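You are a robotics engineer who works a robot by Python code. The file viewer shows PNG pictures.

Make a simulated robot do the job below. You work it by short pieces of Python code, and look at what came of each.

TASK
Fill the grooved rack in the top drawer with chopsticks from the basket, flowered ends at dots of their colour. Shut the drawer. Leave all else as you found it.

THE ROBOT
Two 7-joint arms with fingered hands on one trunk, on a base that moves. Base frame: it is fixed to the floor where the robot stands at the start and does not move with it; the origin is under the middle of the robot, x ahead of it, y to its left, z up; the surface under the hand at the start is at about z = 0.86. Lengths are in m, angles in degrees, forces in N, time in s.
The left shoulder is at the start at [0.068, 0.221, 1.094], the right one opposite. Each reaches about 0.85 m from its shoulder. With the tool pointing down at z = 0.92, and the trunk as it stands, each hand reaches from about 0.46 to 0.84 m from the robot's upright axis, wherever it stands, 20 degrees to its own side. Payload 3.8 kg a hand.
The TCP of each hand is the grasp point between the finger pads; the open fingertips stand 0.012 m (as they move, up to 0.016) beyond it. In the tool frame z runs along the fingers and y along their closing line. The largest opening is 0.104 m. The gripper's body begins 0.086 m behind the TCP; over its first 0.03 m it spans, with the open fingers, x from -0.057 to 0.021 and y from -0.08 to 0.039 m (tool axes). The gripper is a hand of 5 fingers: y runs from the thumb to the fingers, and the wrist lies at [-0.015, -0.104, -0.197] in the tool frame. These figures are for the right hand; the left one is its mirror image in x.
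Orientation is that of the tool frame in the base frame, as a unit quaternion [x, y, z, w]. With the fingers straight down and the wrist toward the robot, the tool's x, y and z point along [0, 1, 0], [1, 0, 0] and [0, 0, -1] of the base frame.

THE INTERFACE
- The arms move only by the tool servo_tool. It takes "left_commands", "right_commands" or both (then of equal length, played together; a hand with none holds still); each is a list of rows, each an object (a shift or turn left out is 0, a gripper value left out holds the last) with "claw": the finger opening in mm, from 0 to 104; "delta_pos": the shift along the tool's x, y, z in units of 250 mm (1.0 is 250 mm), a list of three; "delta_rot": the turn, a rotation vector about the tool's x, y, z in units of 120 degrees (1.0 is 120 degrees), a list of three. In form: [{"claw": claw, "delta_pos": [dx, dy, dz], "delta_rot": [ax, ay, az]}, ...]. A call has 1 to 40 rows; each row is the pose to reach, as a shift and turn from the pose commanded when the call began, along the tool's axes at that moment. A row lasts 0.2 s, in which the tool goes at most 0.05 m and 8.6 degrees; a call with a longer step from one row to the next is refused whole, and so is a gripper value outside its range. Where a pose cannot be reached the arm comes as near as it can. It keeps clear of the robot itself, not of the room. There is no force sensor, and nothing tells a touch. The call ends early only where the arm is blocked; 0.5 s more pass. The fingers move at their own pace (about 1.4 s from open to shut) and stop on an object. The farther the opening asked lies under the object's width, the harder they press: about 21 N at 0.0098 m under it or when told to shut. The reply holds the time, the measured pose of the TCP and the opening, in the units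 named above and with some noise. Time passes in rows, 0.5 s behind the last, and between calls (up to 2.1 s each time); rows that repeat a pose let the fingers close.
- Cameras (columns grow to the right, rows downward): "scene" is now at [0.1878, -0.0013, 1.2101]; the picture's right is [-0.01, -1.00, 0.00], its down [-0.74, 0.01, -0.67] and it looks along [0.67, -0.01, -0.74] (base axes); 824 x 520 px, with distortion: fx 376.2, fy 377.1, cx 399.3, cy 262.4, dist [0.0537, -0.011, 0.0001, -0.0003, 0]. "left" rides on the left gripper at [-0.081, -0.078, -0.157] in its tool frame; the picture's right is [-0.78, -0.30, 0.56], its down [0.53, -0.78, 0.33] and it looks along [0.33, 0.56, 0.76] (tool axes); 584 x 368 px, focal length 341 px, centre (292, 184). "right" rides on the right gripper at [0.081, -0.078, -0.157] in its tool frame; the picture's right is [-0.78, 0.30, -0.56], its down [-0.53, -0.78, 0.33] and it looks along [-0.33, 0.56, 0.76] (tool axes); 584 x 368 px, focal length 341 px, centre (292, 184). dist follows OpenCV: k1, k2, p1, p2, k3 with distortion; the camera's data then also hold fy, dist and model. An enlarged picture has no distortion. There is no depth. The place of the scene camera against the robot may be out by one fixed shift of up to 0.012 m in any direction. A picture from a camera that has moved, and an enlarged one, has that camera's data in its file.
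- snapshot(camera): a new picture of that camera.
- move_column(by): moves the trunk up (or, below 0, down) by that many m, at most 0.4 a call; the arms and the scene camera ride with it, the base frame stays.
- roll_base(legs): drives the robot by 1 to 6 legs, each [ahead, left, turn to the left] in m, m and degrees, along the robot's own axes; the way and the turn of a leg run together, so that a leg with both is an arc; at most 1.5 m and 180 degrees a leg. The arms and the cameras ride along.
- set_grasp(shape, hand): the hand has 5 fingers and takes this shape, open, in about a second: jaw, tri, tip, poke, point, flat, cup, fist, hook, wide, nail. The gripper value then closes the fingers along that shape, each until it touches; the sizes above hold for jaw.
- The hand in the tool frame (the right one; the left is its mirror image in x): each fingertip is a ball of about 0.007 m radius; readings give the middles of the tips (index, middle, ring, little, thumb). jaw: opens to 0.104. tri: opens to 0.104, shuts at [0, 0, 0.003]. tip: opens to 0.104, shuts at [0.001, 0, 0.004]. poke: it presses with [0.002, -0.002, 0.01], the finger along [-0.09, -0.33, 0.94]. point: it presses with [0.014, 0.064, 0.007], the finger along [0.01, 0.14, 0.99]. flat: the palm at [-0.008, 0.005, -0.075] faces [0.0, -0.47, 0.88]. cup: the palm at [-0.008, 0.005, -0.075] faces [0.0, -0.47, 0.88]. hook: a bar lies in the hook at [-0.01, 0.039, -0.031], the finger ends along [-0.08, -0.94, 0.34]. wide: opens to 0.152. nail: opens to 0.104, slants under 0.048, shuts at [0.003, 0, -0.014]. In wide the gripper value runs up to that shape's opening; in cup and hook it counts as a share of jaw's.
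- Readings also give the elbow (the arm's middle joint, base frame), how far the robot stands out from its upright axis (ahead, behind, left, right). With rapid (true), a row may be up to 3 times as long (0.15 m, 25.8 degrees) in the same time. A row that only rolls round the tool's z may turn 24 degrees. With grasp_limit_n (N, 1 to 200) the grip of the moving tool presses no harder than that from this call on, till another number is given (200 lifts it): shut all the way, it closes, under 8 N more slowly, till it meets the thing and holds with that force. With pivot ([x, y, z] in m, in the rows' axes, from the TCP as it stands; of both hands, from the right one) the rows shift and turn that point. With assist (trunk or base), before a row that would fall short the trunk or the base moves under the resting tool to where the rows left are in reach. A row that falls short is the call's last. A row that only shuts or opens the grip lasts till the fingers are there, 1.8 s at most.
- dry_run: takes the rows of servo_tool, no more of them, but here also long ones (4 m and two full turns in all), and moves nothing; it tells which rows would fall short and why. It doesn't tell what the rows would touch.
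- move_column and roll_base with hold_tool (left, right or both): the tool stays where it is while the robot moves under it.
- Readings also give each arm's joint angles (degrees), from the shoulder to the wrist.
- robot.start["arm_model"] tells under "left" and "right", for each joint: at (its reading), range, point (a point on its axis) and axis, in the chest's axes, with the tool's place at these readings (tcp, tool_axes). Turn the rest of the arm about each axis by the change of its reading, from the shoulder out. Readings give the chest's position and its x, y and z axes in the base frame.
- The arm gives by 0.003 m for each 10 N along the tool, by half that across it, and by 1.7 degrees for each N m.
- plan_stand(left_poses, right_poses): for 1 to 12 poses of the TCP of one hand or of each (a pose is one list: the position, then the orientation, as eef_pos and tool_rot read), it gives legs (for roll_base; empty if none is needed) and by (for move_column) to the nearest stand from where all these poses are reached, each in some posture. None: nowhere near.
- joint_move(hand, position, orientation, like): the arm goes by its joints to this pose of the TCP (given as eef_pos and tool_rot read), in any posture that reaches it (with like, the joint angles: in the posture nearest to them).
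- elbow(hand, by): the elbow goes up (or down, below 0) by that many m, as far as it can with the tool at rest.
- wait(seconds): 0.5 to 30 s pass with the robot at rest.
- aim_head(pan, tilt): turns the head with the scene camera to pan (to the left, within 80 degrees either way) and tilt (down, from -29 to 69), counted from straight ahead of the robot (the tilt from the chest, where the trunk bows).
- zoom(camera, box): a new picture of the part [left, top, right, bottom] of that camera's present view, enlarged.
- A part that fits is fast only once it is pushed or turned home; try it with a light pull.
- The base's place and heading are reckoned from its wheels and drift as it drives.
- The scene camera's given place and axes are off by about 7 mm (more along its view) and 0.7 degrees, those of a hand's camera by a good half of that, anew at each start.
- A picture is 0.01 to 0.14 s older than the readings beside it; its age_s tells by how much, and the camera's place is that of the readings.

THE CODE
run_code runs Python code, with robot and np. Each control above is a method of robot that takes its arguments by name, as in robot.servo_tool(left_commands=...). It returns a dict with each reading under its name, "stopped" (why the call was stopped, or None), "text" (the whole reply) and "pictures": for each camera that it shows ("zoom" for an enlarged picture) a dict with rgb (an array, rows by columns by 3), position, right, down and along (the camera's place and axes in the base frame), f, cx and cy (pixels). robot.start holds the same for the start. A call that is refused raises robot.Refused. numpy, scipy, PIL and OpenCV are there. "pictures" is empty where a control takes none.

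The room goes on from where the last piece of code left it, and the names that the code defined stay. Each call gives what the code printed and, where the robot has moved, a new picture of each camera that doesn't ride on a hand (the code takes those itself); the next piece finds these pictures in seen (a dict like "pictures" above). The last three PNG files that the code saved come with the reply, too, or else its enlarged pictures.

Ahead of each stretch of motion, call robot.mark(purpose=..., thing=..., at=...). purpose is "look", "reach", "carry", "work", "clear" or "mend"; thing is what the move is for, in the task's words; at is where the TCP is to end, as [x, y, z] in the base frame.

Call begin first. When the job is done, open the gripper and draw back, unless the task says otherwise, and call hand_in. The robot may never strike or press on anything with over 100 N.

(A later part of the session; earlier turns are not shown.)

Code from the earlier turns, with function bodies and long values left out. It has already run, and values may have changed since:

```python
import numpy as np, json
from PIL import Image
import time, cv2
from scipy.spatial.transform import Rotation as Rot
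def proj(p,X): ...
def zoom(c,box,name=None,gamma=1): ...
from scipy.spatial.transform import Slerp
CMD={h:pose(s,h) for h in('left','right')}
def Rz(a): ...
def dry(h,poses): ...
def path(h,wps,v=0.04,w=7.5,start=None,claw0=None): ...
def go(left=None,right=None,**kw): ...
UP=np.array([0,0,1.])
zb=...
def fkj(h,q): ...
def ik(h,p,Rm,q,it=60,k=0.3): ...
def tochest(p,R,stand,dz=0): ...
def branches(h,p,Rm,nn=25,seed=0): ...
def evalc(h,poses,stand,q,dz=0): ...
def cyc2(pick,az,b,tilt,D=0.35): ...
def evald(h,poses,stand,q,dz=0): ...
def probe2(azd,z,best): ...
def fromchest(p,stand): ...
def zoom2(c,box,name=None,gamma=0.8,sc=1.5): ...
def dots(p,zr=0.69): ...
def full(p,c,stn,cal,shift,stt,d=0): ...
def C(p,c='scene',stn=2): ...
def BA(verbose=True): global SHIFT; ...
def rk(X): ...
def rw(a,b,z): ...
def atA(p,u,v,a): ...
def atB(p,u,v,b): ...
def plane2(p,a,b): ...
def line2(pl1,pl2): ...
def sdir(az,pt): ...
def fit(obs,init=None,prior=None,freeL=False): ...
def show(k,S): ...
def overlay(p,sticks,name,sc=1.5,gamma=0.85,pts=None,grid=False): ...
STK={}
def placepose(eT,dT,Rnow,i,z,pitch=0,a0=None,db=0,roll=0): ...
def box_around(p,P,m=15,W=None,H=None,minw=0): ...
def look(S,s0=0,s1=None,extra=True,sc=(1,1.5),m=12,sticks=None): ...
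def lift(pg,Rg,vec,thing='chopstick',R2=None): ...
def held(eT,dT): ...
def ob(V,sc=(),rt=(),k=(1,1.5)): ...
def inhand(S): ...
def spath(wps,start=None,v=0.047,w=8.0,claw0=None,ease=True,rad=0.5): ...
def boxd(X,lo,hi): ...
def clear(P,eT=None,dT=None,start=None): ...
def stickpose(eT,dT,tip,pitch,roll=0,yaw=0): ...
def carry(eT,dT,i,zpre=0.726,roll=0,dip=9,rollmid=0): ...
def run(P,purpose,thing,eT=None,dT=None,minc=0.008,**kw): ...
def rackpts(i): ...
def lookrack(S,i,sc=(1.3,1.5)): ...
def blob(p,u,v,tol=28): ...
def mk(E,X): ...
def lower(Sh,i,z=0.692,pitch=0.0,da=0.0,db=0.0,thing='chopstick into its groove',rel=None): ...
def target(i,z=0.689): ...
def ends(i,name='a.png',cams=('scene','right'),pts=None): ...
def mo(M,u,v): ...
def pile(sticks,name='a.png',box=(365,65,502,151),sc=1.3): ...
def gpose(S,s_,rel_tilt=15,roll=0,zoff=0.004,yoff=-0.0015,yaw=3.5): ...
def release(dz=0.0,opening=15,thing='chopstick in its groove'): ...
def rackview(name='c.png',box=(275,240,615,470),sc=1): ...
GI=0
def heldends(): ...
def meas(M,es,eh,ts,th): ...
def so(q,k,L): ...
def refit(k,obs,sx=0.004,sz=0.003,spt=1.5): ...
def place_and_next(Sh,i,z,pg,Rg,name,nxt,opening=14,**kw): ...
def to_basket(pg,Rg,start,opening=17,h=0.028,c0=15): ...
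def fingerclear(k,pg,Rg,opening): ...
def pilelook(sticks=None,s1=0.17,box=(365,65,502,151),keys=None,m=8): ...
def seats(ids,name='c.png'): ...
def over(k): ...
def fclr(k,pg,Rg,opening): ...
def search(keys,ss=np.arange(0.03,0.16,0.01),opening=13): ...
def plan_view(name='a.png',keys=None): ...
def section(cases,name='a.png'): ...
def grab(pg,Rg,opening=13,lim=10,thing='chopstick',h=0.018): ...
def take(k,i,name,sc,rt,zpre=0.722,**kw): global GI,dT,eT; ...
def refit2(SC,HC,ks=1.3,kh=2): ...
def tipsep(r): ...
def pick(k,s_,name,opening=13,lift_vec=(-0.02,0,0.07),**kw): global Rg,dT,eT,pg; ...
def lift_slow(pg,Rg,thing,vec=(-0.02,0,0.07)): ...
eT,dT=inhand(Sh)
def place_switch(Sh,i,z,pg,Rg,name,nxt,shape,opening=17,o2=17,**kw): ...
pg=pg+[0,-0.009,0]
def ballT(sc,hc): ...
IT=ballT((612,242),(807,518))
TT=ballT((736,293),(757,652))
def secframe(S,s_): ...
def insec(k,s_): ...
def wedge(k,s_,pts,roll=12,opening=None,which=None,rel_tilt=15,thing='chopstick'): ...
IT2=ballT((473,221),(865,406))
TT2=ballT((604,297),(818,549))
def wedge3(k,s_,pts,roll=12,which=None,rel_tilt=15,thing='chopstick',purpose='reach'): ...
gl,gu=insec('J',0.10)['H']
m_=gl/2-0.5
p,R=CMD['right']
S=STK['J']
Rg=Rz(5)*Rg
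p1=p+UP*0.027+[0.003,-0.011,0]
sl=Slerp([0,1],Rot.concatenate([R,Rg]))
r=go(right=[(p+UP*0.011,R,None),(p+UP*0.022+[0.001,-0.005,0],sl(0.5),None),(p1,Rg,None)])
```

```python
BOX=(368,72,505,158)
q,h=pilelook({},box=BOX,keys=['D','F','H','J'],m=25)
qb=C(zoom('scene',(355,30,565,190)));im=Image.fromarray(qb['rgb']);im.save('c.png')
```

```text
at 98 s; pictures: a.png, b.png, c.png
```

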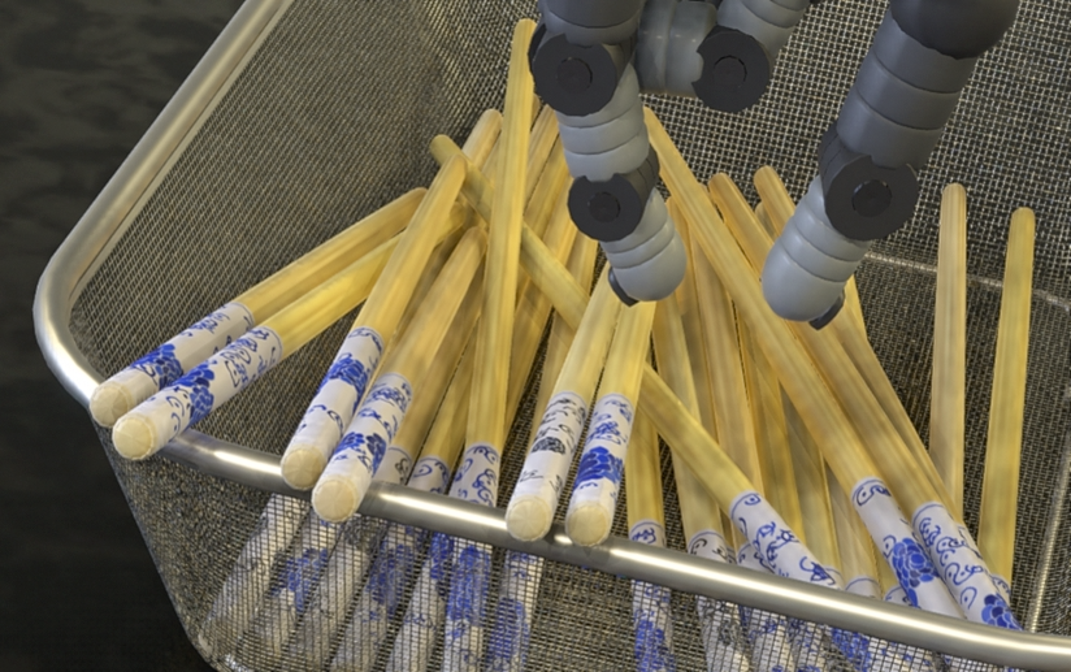

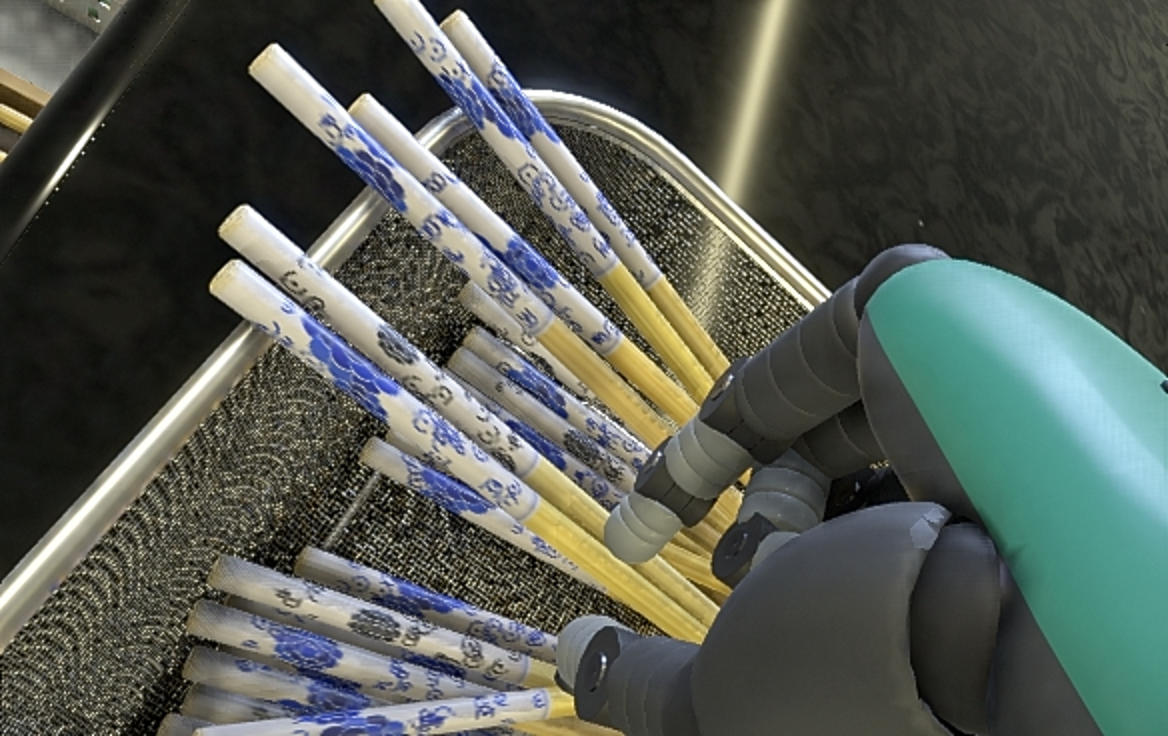

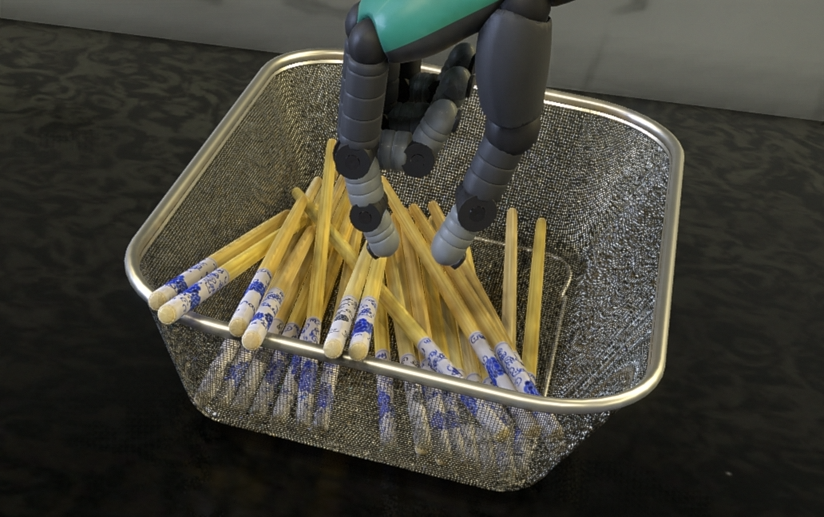

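```python
del STK['G']
refit2(dict(A=[('e',108,403),('s',243,313),('t',422,193)],B=[('e',134,436),('s',270,340),('o',400,245)],D=[('e',301,467),('s',366,340),('t',457,160)],F=[('e',334,498),('s',394,384),('t',478,232)],H=[('e',528,519),('s',568,404),('o',605,295)],J=[('e',587,523),('s',614,407),('o',636,315)]),
dict(A=[('e',453,22),('s',655,282),('o',715,360)],B=[('o',412,30),('s',607,273),('o',700,390)],D=[('e',361,107),('s',613,345),('o',685,415)],F=[('e',263,60),('s',543,328),('o',660,435)],H=[('e',234,221),('s',531,468),('o',690,600)],J=[('e',226,279),('s',526,510),('o',685,630)]))
for s_ in(0.05,0.08,0.10,0.12): print(s_,insec('J',s_))
IT3=ballT((648,264),(633,532));TT3=ballT((801,284),(590,648))
def topview(p,z,x0=0.46,x1=0.90,y0=0.12,y1=0.48,k=1200):
    xs=np.arange(x1,x0,-1/k);ys=np.arange(y1,y0,-1/k);X,Y=np.meshgrid(xs,ys,indexing='ij')
    uv=proj(p,np.c_[X.ravel(),Y.ravel(),np.full(X.size,z)]).astype(np.float32).reshape(X.shape+(2,))
    return cv2.remap(p['rgb'],uv[...,0],uv[...,1],cv2.INTER_LINEAR)
a1=topview(C(zb,'scene',1),0.944);a2=topview(qb,0.944)
Image.fromarray(np.hstack([a1,a2,np.dstack([a1[...,1],a2[...,1],a2[...,1]])])).save('a.png')
```

```text
A end [0.5069 0.3987 0.9541] az -9.3 pitch -15.6 L 0.2590 cost 2.4 tip [0.7531 0.3586 0.8845]
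B end [0.4901 0.3913 0.9574] az -10.1 pitch -14.6 L 0.2590 cost 0.6 tip [0.7368 0.3473 0.892 ]
D end [0.5001 0.3646 0.9516] az -3.1 pitch -12.9 L 0.2590 cost 2.5 tip [0.7522 0.3511 0.8936]
F end [0.4814 0.3574 0.9574] az -3.2 pitch -15.6 L 0.2590 cost 1.1 tip [0.7304 0.3436 0.8876]
H end [0.4928 0.3258 0.9526] az -3.8 pitch -15.4 L 0.2590 cost 0.9 tip [0.742  0.3091 0.8839]
J end [0.497  0.3157 0.951 ] az -3.1 pitch -15.4 L 0.2590 cost 1.3 tip [0.7464 0.3021 0.8823]
0.05 {'H': (np.float64(9.2), np.float64(0.3))}
0.08 {'H': (np.float64(8.8), np.float64(0.3))}
0.1 {'H': (np.float64(8.6), np.float64(0.3))}
0.12 {'H': (np.float64(8.4), np.float64(0.3))}
[0.5938 0.3097 0.9505] [0.0003, 0.0003] tool [0.0007 0.0112 0.0045]
[0.5912 0.2816 0.9527] [0.0009, 0.0009] tool [ 0.0017 -0.0171  0.0043]
at 98 s; pictures: a.png
```

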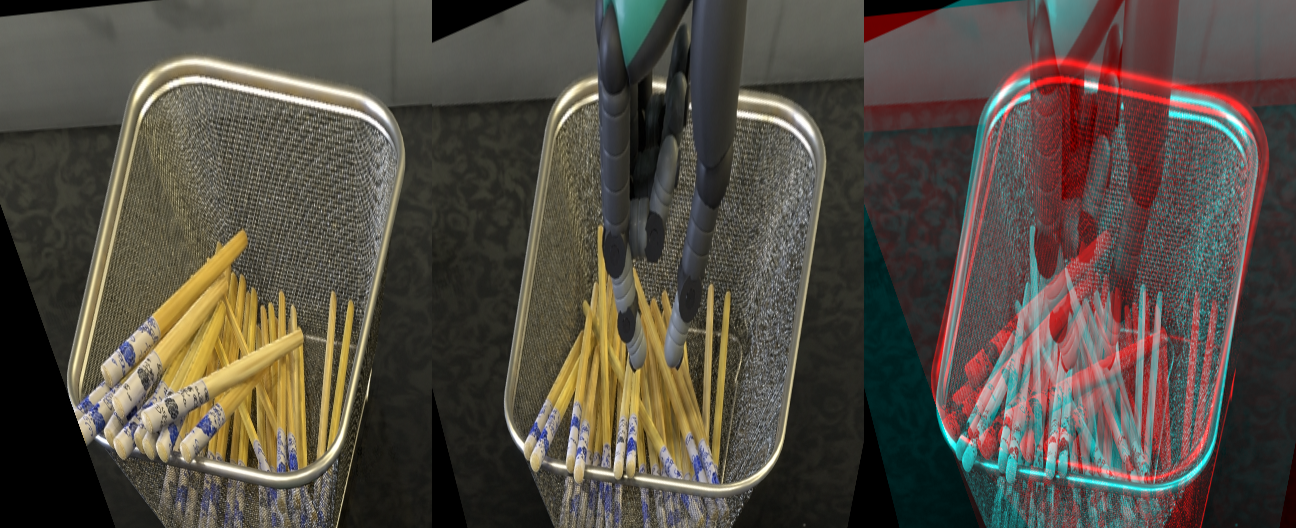

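```python
r=wedge3('J',0.10,[(0.5,14,0),(0.7,10.2,0),(1.2,9.7,0),(3.5,9.1,0),(6.2,8.0,0),(9.2,6.0,0),(11.5,3,0),(12,0,0)],roll=-6,which=IT3,thing='blue-flowered chopstick')
q,h=pilelook({k:STK[k] for k in'HJ'},box=BOX,keys=['H','J'],m=15)
```

```text
right at [0.5949 0.3115 0.9296] err [ 0.0012 -0.0003 -0.0007] rot err [ 0.05 -0.12  0.22] gap 0.0134 q [114.1, 50.2, -105.3, 57.5, 123.3, -70.1, -52.4] elbow [0.3234, 0.0546, 1.1337]
t 100.1 stopped None
[-0.0002, 0.0141, 0.004] [0.0011, -0.0154, 0.0042]
at 100 s; pictures: scene, a.png, b.png
```

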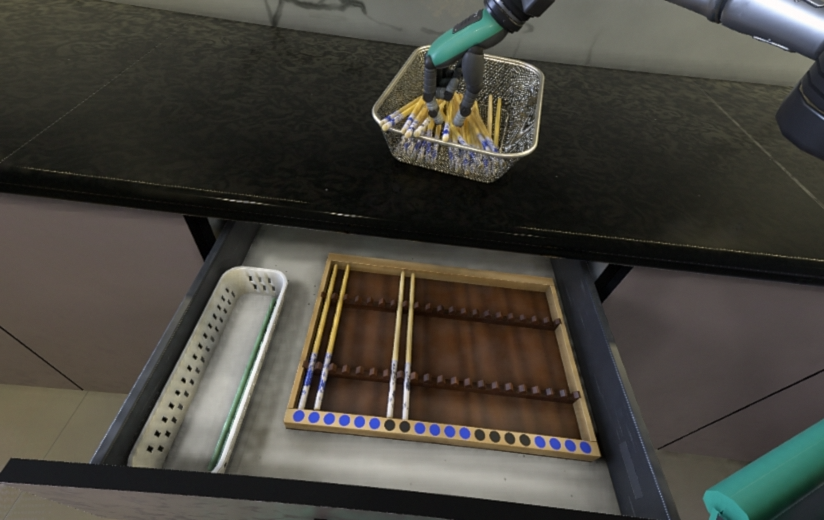

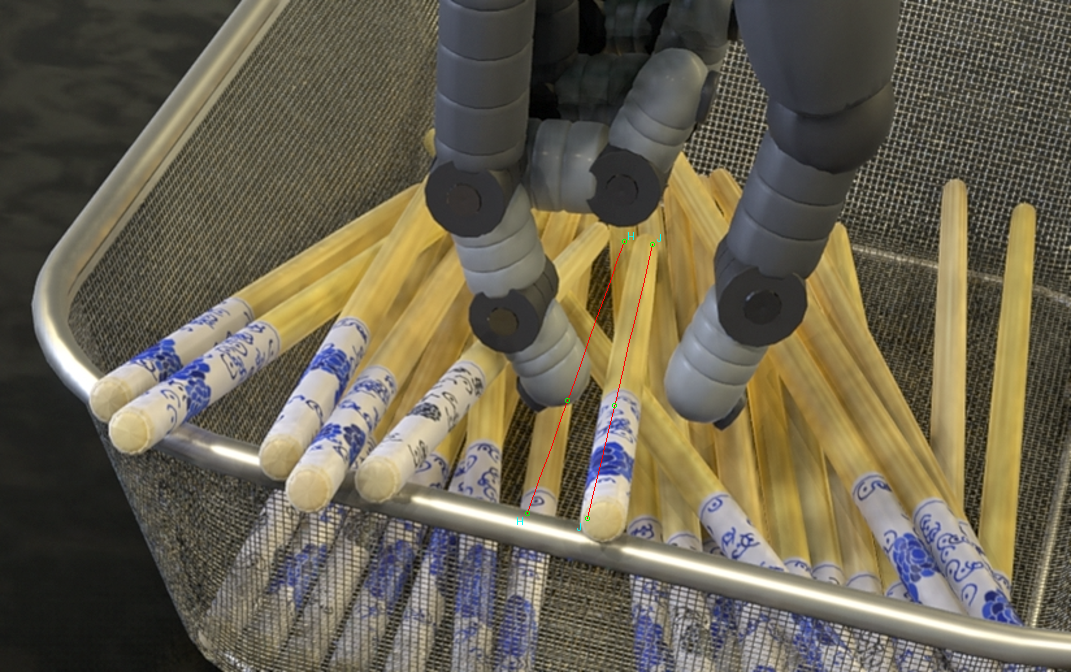

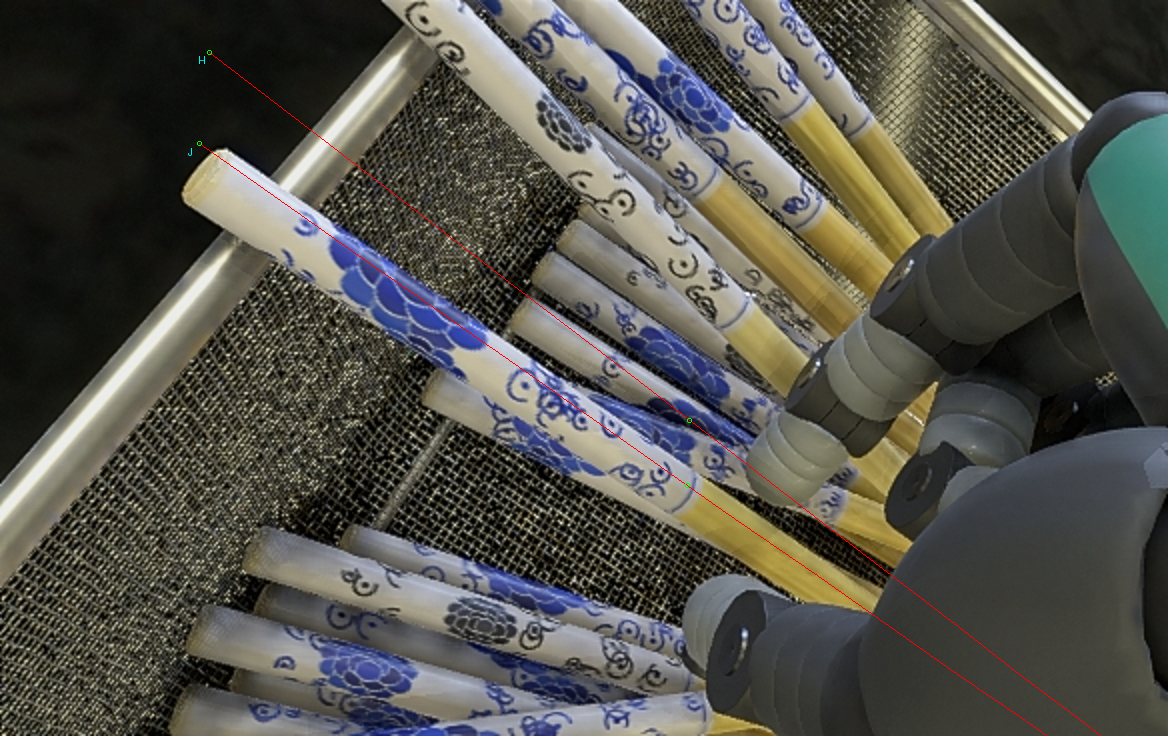

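```python
def close_lift(k,name,dz=0.0,vec=(-0.02,0,0.07),lim=10,dl=0.0):
    global eT,dT,pg,Rg
    pg,Rg=CMD['right'];S=STK[k];_,l,u=secframe(S,0.1);pg=pg-UP*dz+l*dl
    robot.mark(purpose='reach',thing=name,at=[float(v) for v in pg])
    r=go(right=([(pg,Rg,None)] if dz or dl else [])+[(pg,Rg,0)],grasp_limit_n=lim);print('sep',round(tipsep(r),4),r['right_fingertips'][0],r['right_fingertips'][4])
    dT=Rg.inv().apply(S['d']);e=Rg.inv().apply(S['e']-pg);s_=-(e@dT);eT=np.array([0,-0.002,0.004])-dT*s_
    if not 0.0155<tipsep(r)<0.0215:
        print('ODD, not lifted');return look(S,max(0,s_-0.05),s_+0.03,m=20)
    r=lift(pg,Rg,vec,name);print('sep',round(tipsep(r),4))
    return look(held(eT,dT))
V=close_lift('J','blue-flowered chopstick',dz=0.001)
```

```text
right at [0.5942 0.3126 0.929 ] err [ 0.0005  0.0008 -0.0003] rot err [ 0.05 -0.12  0.22] gap 0.0043 q [114.0, 50.3, -105.2, 57.7, 123.2, -70.0, -52.3] elbow [0.3239, 0.052, 1.1332]
t 101.8 stopped None
sep 0.0163 [0.0011, 0.0081, 0.0042] [-0.0001, -0.0079, 0.0016]
right at [0.5739 0.3095 1.0002] err [ 0.0002 -0.0023  0.0009] rot err [ 0.05 -0.12  0.22] gap 0.0 q [120.8, 52.6, -102.2, 62.7, 120.3, -76.5, -45.9] elbow [0.315, 0.0416, 1.1569]
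t 103.3 stopped None
sep 0.0091
at 103 s; pictures: scene, a.png, b.png
```

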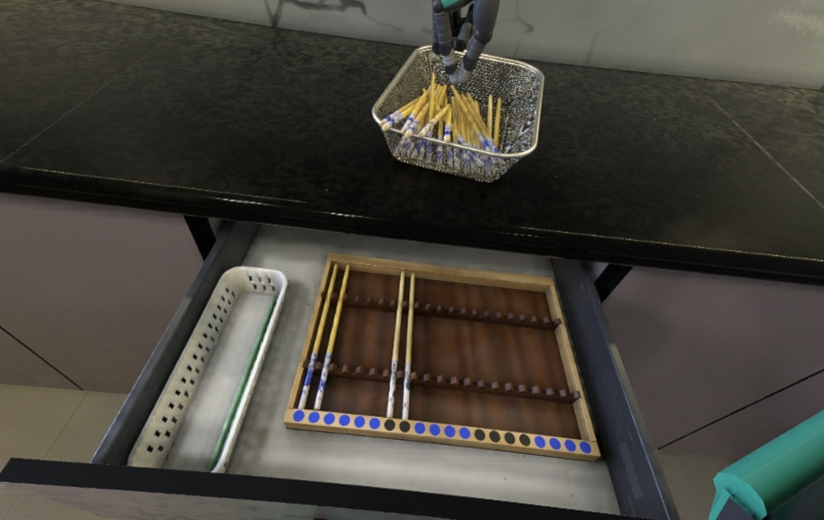

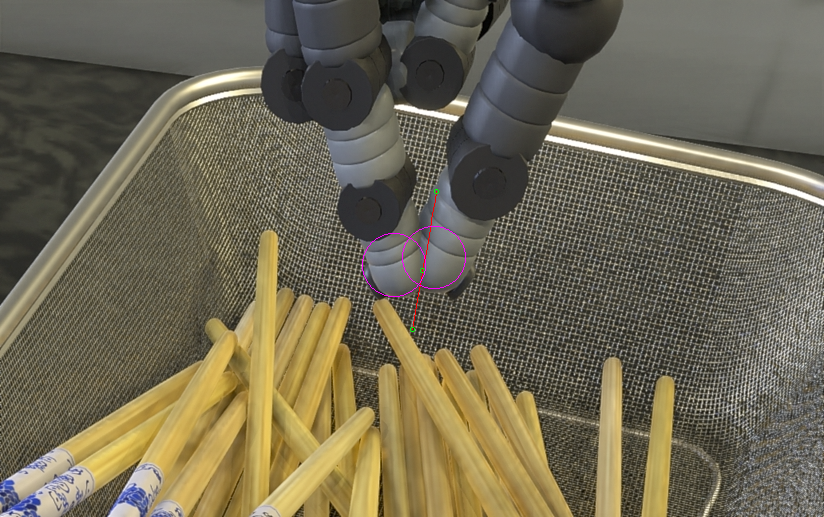

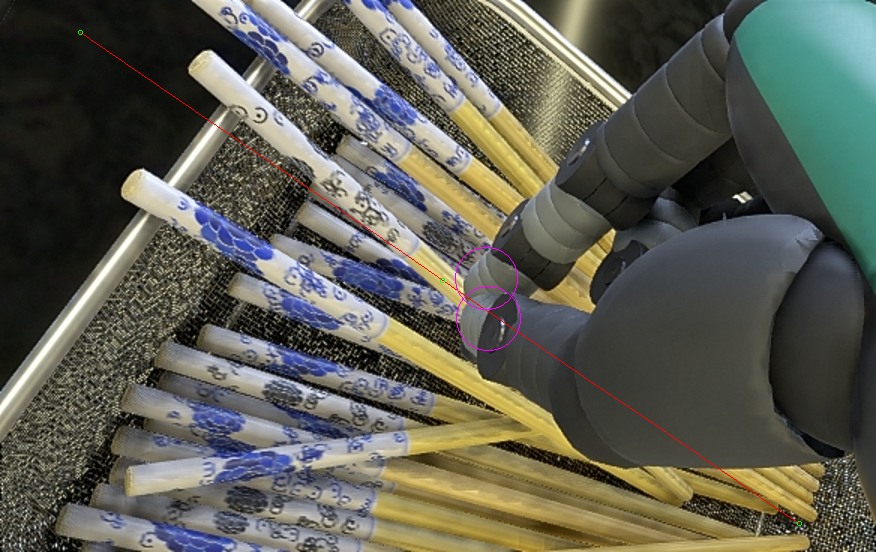

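```python
q,h=pilelook({},box=BOX,keys=['A','F','H','J'],m=15,s1=0.15)
```

```text
at 103 s; pictures: a.png, b.png
```

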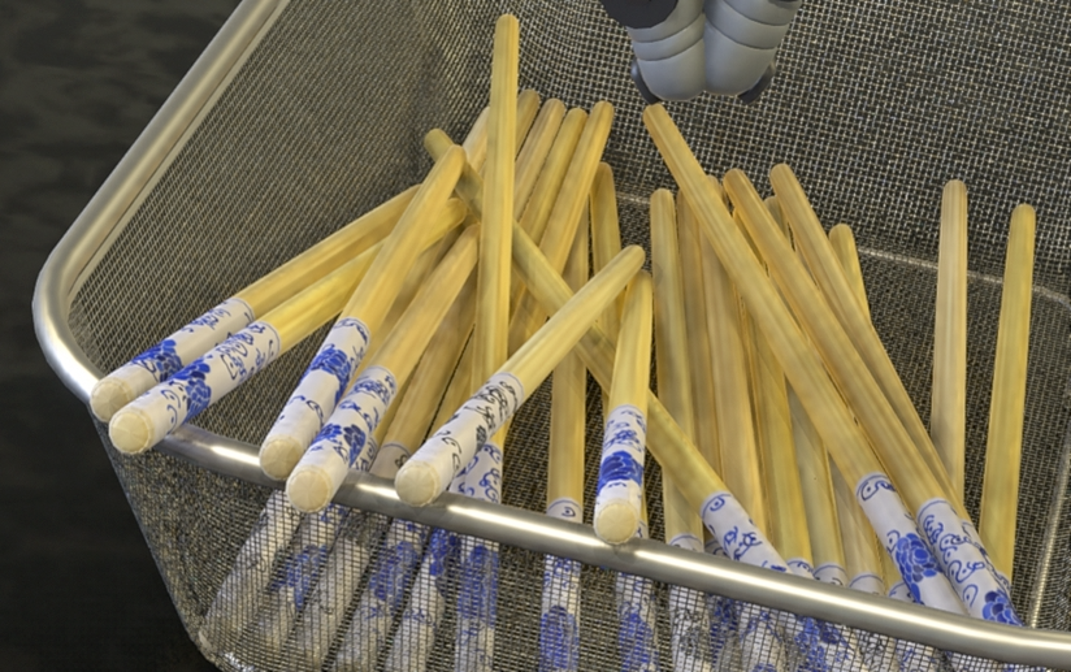

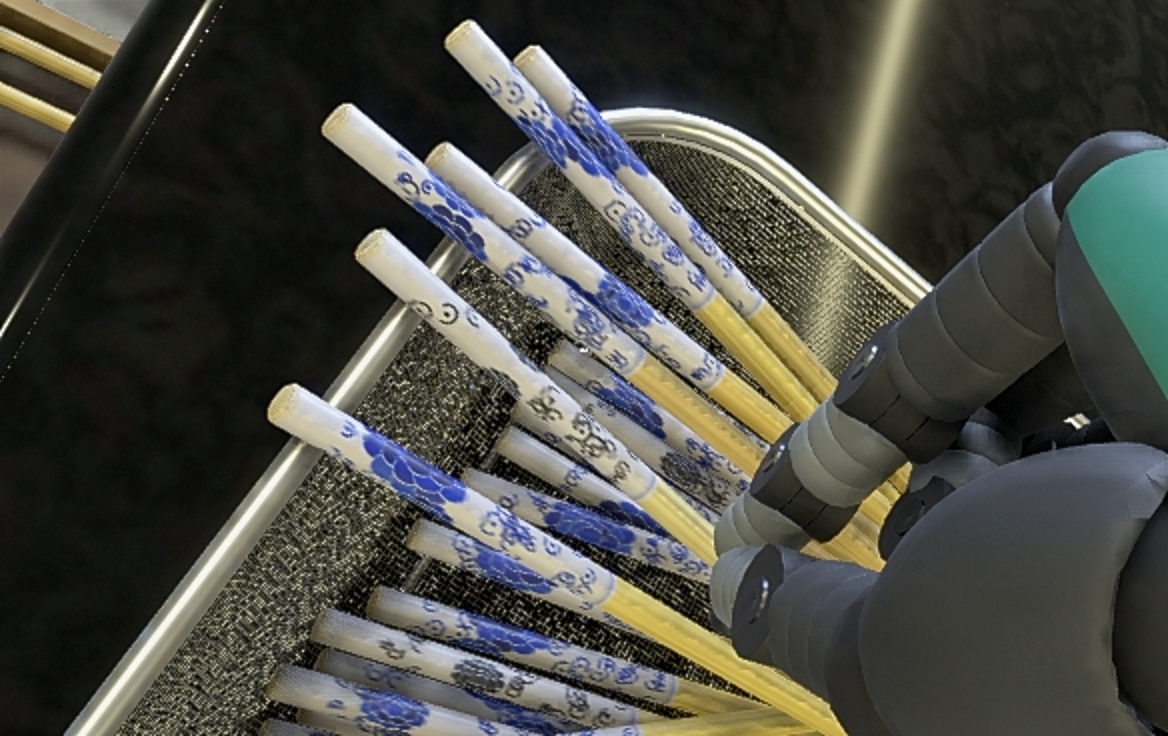

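```python
refit2(dict(A=[('e',107,401),('s',240,310),('o',400,205)],B=[('e',131,431),('s',268,335),('t',461,208)],D=[('e',281,457),('s',349,331),('t',455,153)],F=[('e',309,488),('s',378,378),('t',476,230)],H=[('e',417,483),('s',507,388),('t',636,252)],J=[('e',616,524),('s',627,418),('t',640,277)]),
dict(A=[('e',528,57),('s',755,311),('o',820,382)],B=[('e',459,34),('s',706,303),('o',795,402)],D=[('e',439,156),('s',716,382),('o',775,428)],F=[('e',338,120),('s',633,367),('o',740,450)],H=[('e',371,246),('s',645,488),('o',700,542)],J=[('e',284,402),('s',604,593),('o',820,722)]))
for s_ in(0.08,0.09,0.10): print(s_,insec('J',s_))
def grab(pg,Rg,opening=13,lim=10,thing='chopstick',h=0.018):
    p0,R0_=CMD['right'];off=p0-pg;hor=np.linalg.norm(off[:2]);ang=np.degrees((R0_.inv()*Rg).magnitude())
    if hor>0.005 or ang>3 or off[2]>0.035:
        P=[(p,R,opening) for p,R,c in path('right',[(pg+UP*(min(h,off[2]-0.004) if off[2]>0.016 else h),Rg,opening)],v=0.028,w=7)]
    else: P=[(pg+UP*0.015,Rg,opening)]
    P+=[(pg+UP*0.008,Rg,opening),(pg+UP*0.002,Rg,opening),(pg,Rg,opening),(pg,Rg,0)]
    t=dry('right',P).split('\n')[0]
    assert t.startswith('every'),t
    robot.mark(purpose='reach',thing=thing,at=[float(v) for v in pg])
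    r=go(right=P,grasp_limit_n=lim)
    print('tips',r['right_fingertips'][0],r['right_fingertips'][4])
    return r
def pick(k,s_,name,opening=13,lift_vec=(-0.02,0,0.07),**kw):
    global eT,dT,pg,Rg
    S=STK[k];pg,Rg=gpose(S,s_,**kw)
    r=grab(pg,Rg,opening,thing=name)
    eT=Rg.inv().apply(S['e']-pg);dT=Rg.inv().apply(S['d']);print('tip separation',round(tipsep(r),4))
    if not 0.0168<tipsep(r)<0.0225:
        print('ODD, not lifted');return look(S,max(0,s_-0.05),s_+0.03,m=20)
    r=lift(pg,Rg,lift_vec,name);print('tip separation',round(tipsep(r),4))
    return look(held(eT,dT))
V=pick('J',0.092,'blue-flowered chopstick',opening=15,zoff=0.002,yoff=-0.0015,lift_vec=(-0.02,0,0.075))
```

```text
A end [0.5083 0.3993 0.9526] az -9.5 pitch -15.4 L 0.2590 cost 0.6 tip [0.7546 0.3581 0.884 ]
B end [0.4939 0.3931 0.956 ] az -10.2 pitch -15.3 L 0.2590 cost 0.9 tip [0.7397 0.3488 0.8875]
D end [0.502  0.3685 0.9507] az -3.7 pitch -12.8 L 0.2590 cost 1.0 tip [0.7541 0.3522 0.8935]
F end [0.4826 0.3617 0.9569] az -4.0 pitch -15.8 L 0.2590 cost 1.3 tip [0.7312 0.3441 0.8865]
H end [0.4988 0.3448 0.9514] az -9.1 pitch -15.8 L 0.2590 cost 1.1 tip [0.7449 0.3055 0.8807]
J end [0.499  0.3107 0.9495] az -1.9 pitch -17.0 L 0.2590 cost 3.1 tip [0.7465 0.3027 0.8738]
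0.08 {'H': (np.float64(24.1), np.float64(2.9))}
0.09 {'H': (np.float64(22.9), np.float64(3.1))}
0.1 {'H': (np.float64(21.7), np.float64(3.2))}
right at [0.5865 0.3079 0.9239] err [-0.0006 -0.0015 -0.0007] rot err [-0.09  0.06  0.18] gap 0.006 q [109.2, 54.4, -99.7, 60.4, 125.3, -68.0, -53.9] elbow [0.3189, 0.0355, 1.1239]
t 106.1 stopped None
tips [0.002, 0.0051, 0.0019] [-0.0004, -0.0037, 0.0013]
tip separation 0.0091
ODD, not lifted
at 106 s; pictures: scene, a.png, b.png
```

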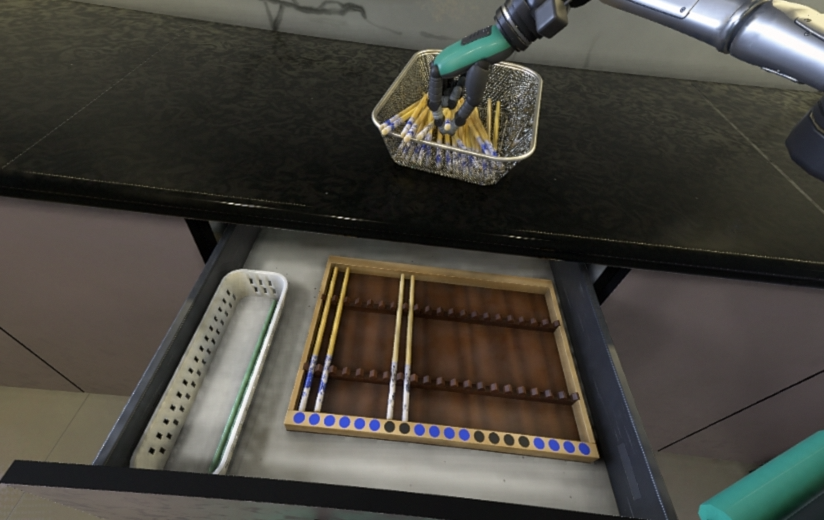

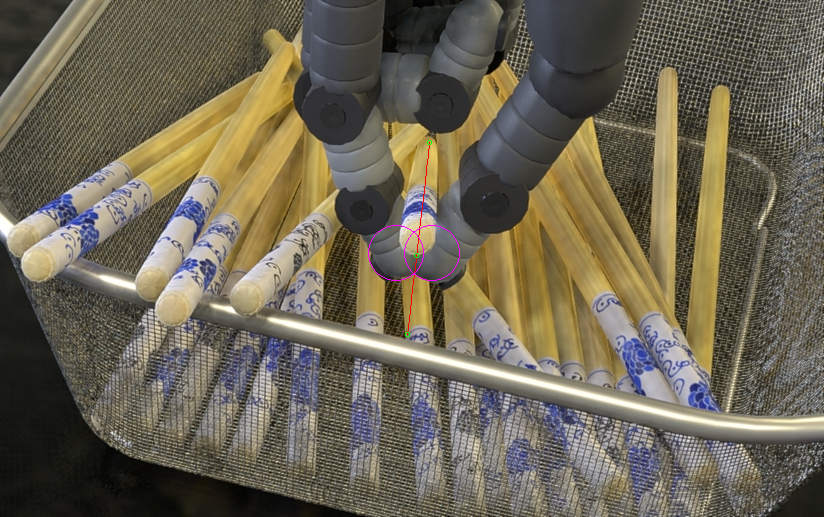

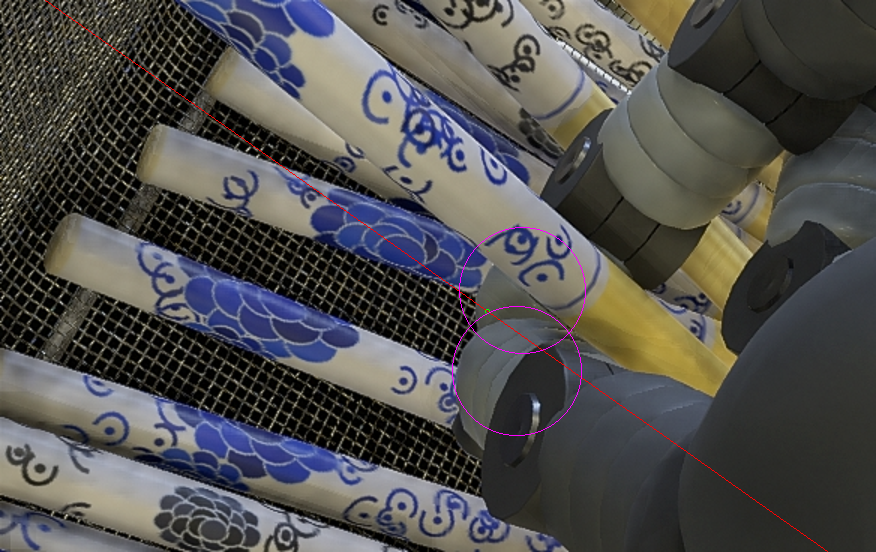

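```python
p,R=CMD['right']
robot.mark(purpose='mend',thing='blue-flowered chopstick',at=[float(v) for v in p+UP*0.002])
r=go(right=[(p-UP*0.005,R,0),(p-UP*0.009,R,0),(p-UP*0.009,R,14),(p-UP*0.002,R,14),(p+UP*0.002,R,14)])
print(r['right_fingertips'][0],r['right_fingertips'][4])
```

```text
right at [0.5865 0.3093 0.9256] err [-0.0006 -0.0001 -0.001 ] rot err [-0.09  0.06  0.18] gap 0.0129 q [109.0, 54.4, -99.0, 60.4, 124.8, -68.4, -53.6] elbow [0.318, 0.0347, 1.1209]
t 108.0 stopped None
[0.0007, 0.0136, 0.0045] [0.0008, -0.015, 0.0032]
at 108 s; pictures: scene
```

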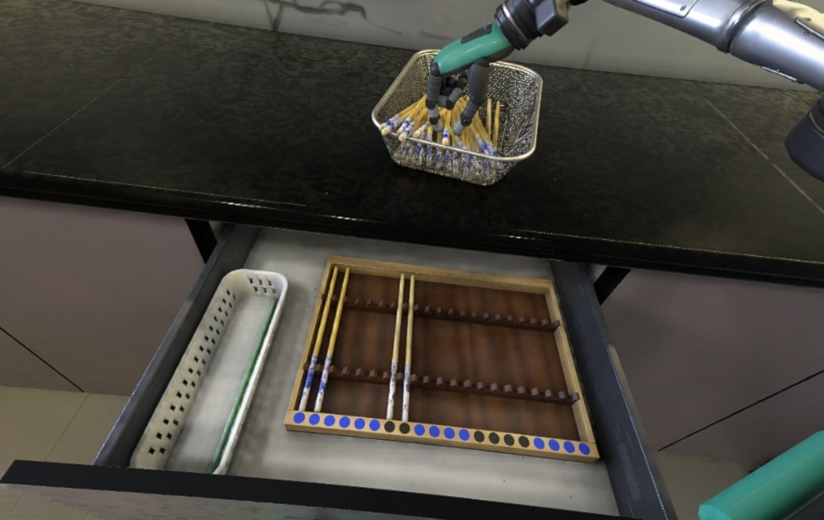

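```python
q,h=pilelook({'J':STK['J']},box=BOX,keys=['J'],m=15,s1=0.259)
```

```text
at 108 s; pictures: a.png, b.png
```

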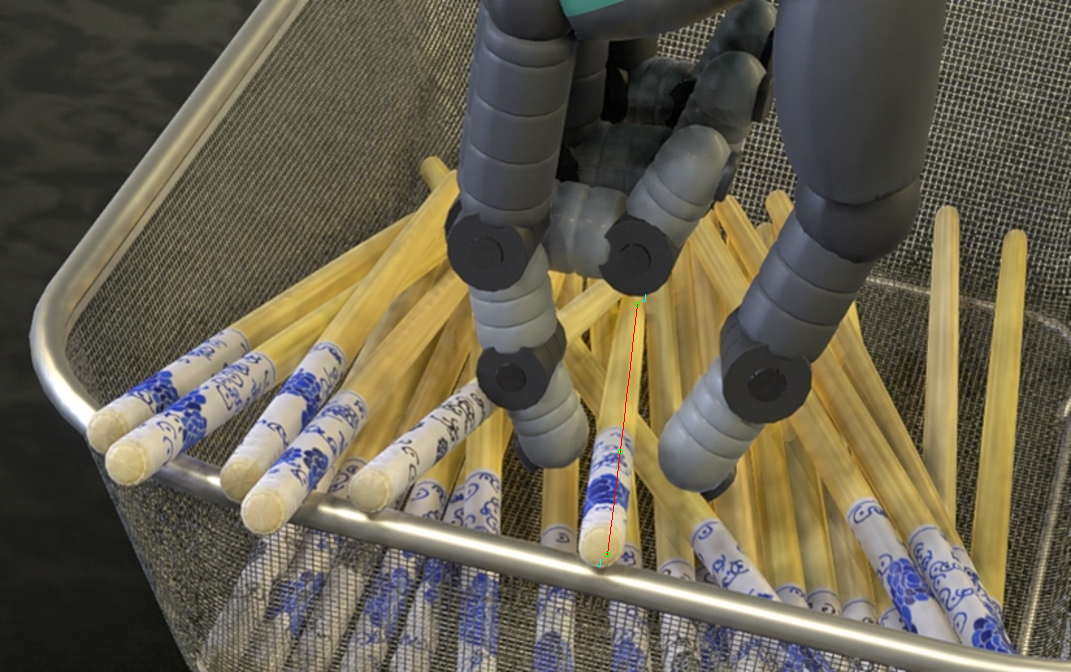

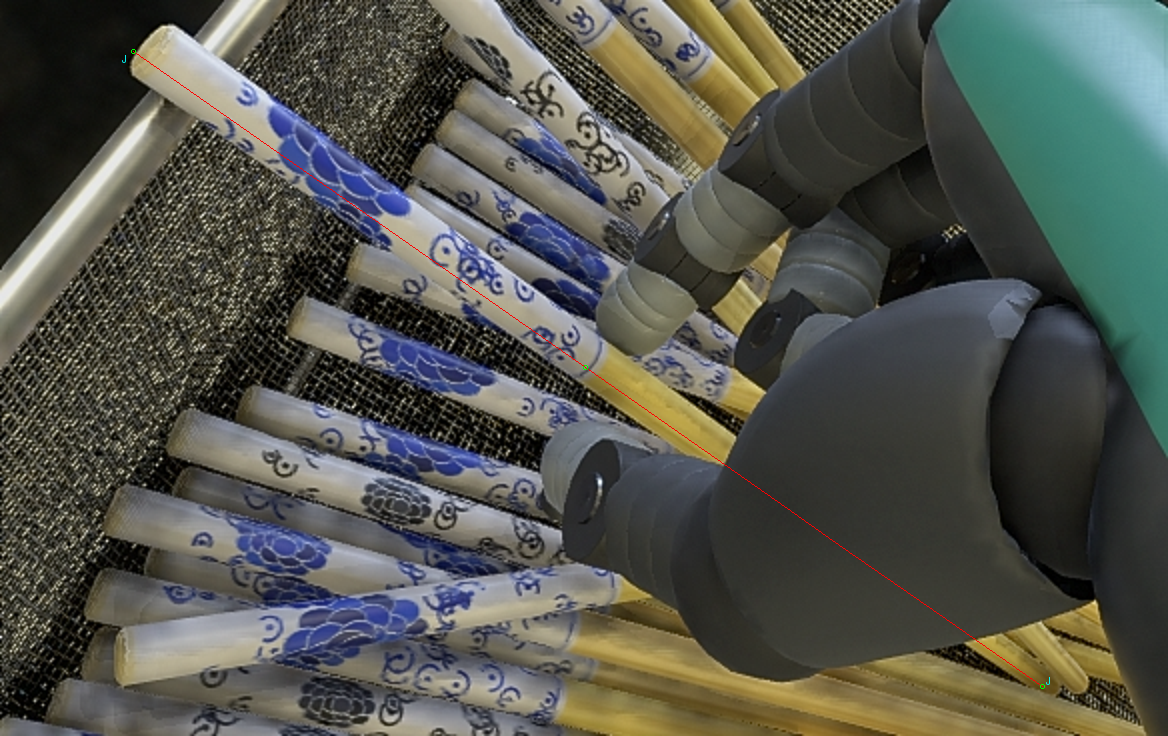

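```python
refit2(dict(J=[('e',601,545),('s',615,440),('o',628,330)]),dict(J=[('e',150,52),('s',598,363),('t',1048,688),('o',715,443)]))
IT4=ballT((552,432),(631,322));TT4=ballT((697,452),(577,461))
e_,d_=inhand(STK['J'])
```

```text
J end [0.5005 0.3121 0.9501] az -2.0 pitch -16.9 L 0.2590 cost 2.4 tip [0.7482 0.3035 0.8749]
[0.5879 0.3209 0.9219] [0.0007, 0.0007] tool [0.0001 0.0116 0.0045]
[0.5827 0.2933 0.9256] [0.0001, 0.0001] tool [ 0.0029 -0.0164  0.0014]
in tool: dir [-0.9648  0.0588  0.2563] yaw 3.5 tilt 14.9 grip at 0.0898 nearest [ 0.0007 -0.0002  0.0026]
at 108 s; pictures: none, as the robot has not moved
```

```python
def close_lift(k,name,dz=0.0,vec=(-0.02,0,0.075),lim=4,dl=0.0):
    global eT,dT,pg,Rg
    pg,Rg=CMD['right'];S=STK[k];_,l,u=secframe(S,0.1);pg=pg-UP*dz+l*dl
    robot.mark(purpose='reach',thing=name,at=[float(v) for v in pg])
    r=go(right=([(pg,Rg,None)] if dz or dl else [])+[(pg,Rg,0)],grasp_limit_n=lim);print('sep',round(tipsep(r),4),r['right_fingertips'][0],r['right_fingertips'][4])
    dT=Rg.inv().apply(S['d']);e=Rg.inv().apply(S['e']-pg);s_=-(e@dT);eT=np.array([0,-0.002,0.004])-dT*s_
    if not 0.0172<tipsep(r)<0.0225:
        print('ODD, not lifted');return look(S,max(0,s_-0.05),s_+0.03,m=20)
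    r=lift_slow(pg,Rg,name,vec);print('sep',round(tipsep(r),4))
    return look(held(eT,dT))
V=close_lift('J','blue-flowered chopstick',dz=-0.0012,dl=0.002)
```

```text
right at [0.5878 0.3116 0.9289] err [0.0006 0.0002 0.0011] rot err [-0.09  0.06  0.18] gap 0.0021 q [113.2, 53.9, -104.9, 60.6, 128.5, -67.3, -54.3] elbow [0.3187, 0.0376, 1.1284]
t 109.4 stopped None
sep 0.0177 [0.0008, 0.0079, 0.0037] [-0.0001, -0.0098, 0.0039]
right at [0.5674 0.3126 1.0024] err [ 0.0002  0.0012 -0.0004] rot err [-0.1   0.06  0.07] gap 0.0021 q [120.1, 56.0, -101.7, 65.3, 124.9, -73.7, -46.7] elbow [0.3114, 0.0264, 1.1529]
t 111.0 stopped None
sep 0.0177
at 111 s; pictures: scene, a.png, b.png
```

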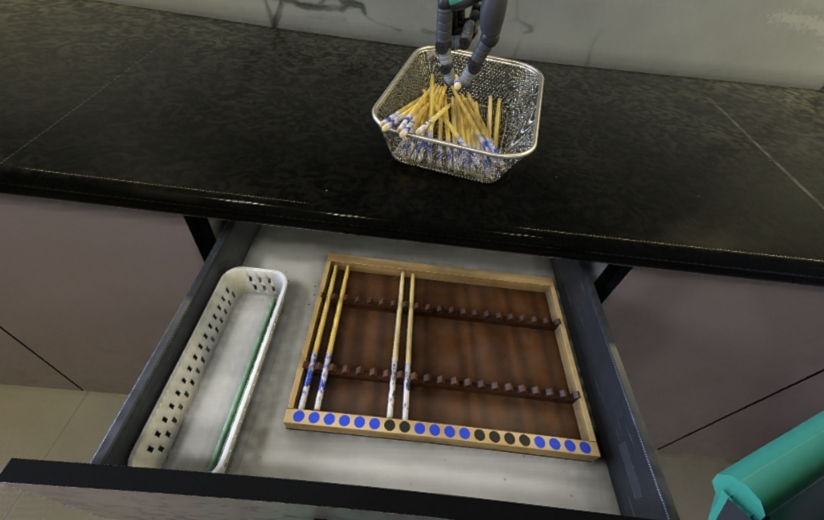

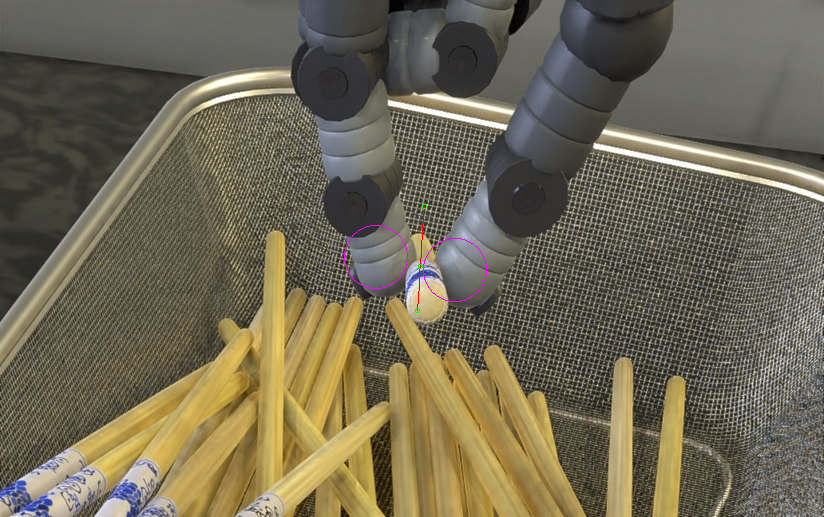

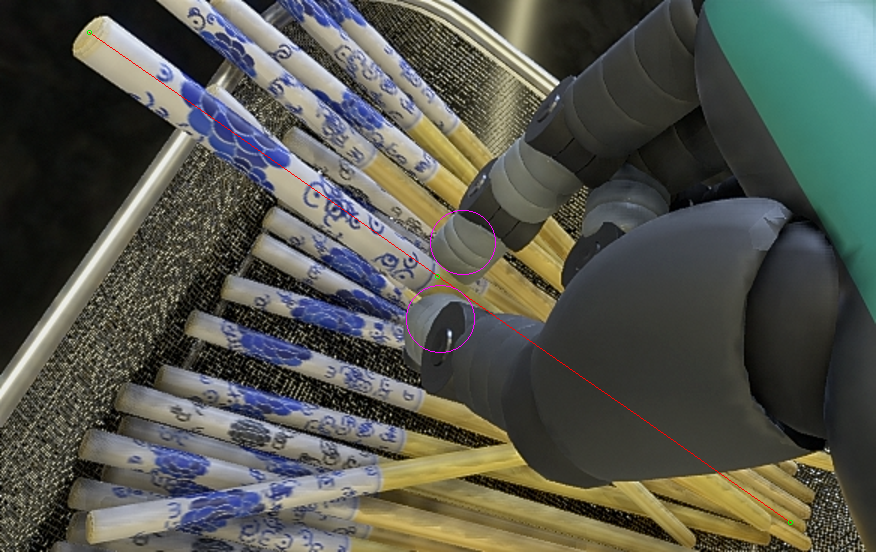

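```python
r=take('J',2,'blue-flowered chopstick',[('e',426,303),('t',421,241)],[('e',91,37),('s',428,280)])
```

```text
J end [0.4816 0.3122 1.0261] az -1.9 pitch -19.2 L 0.2590 cost 0.0 tip [0.726  0.3041 0.9409]
in tool: dir [-0.9534  0.0605  0.2955] yaw 3.6 tilt 17.2 grip at 0.0885 nearest [ 0.0017 -0.002   0.0059]
16 rows {'hand-rim': 0.032, 'stick-counter': 0.019, 'stick-rim': 0.02} every row is in reach
right at [0.3125 0.4133 0.728 ] err [ 0.0014  0.0008 -0.0001] rot err [-0.09  0.2   0.29] gap 0.0021 q [96.7, 57.6, -119.2, 124.7, 29.6, -36.4, 32.7] elbow [0.3102, 0.0159, 1.0691]
t 114.7 stopped None
at 115 s; pictures: scene
```

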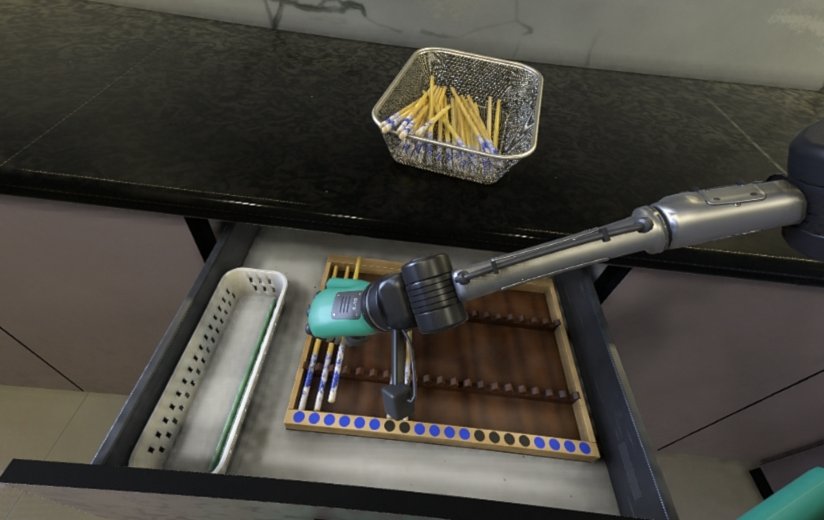

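```python
M=ends(GI,pts=heldends());qp=pile(STK,'b.png',box=(372,62,532,163),sc=1.5)
```

```text
at 115 s; pictures: a.png, b.png
```

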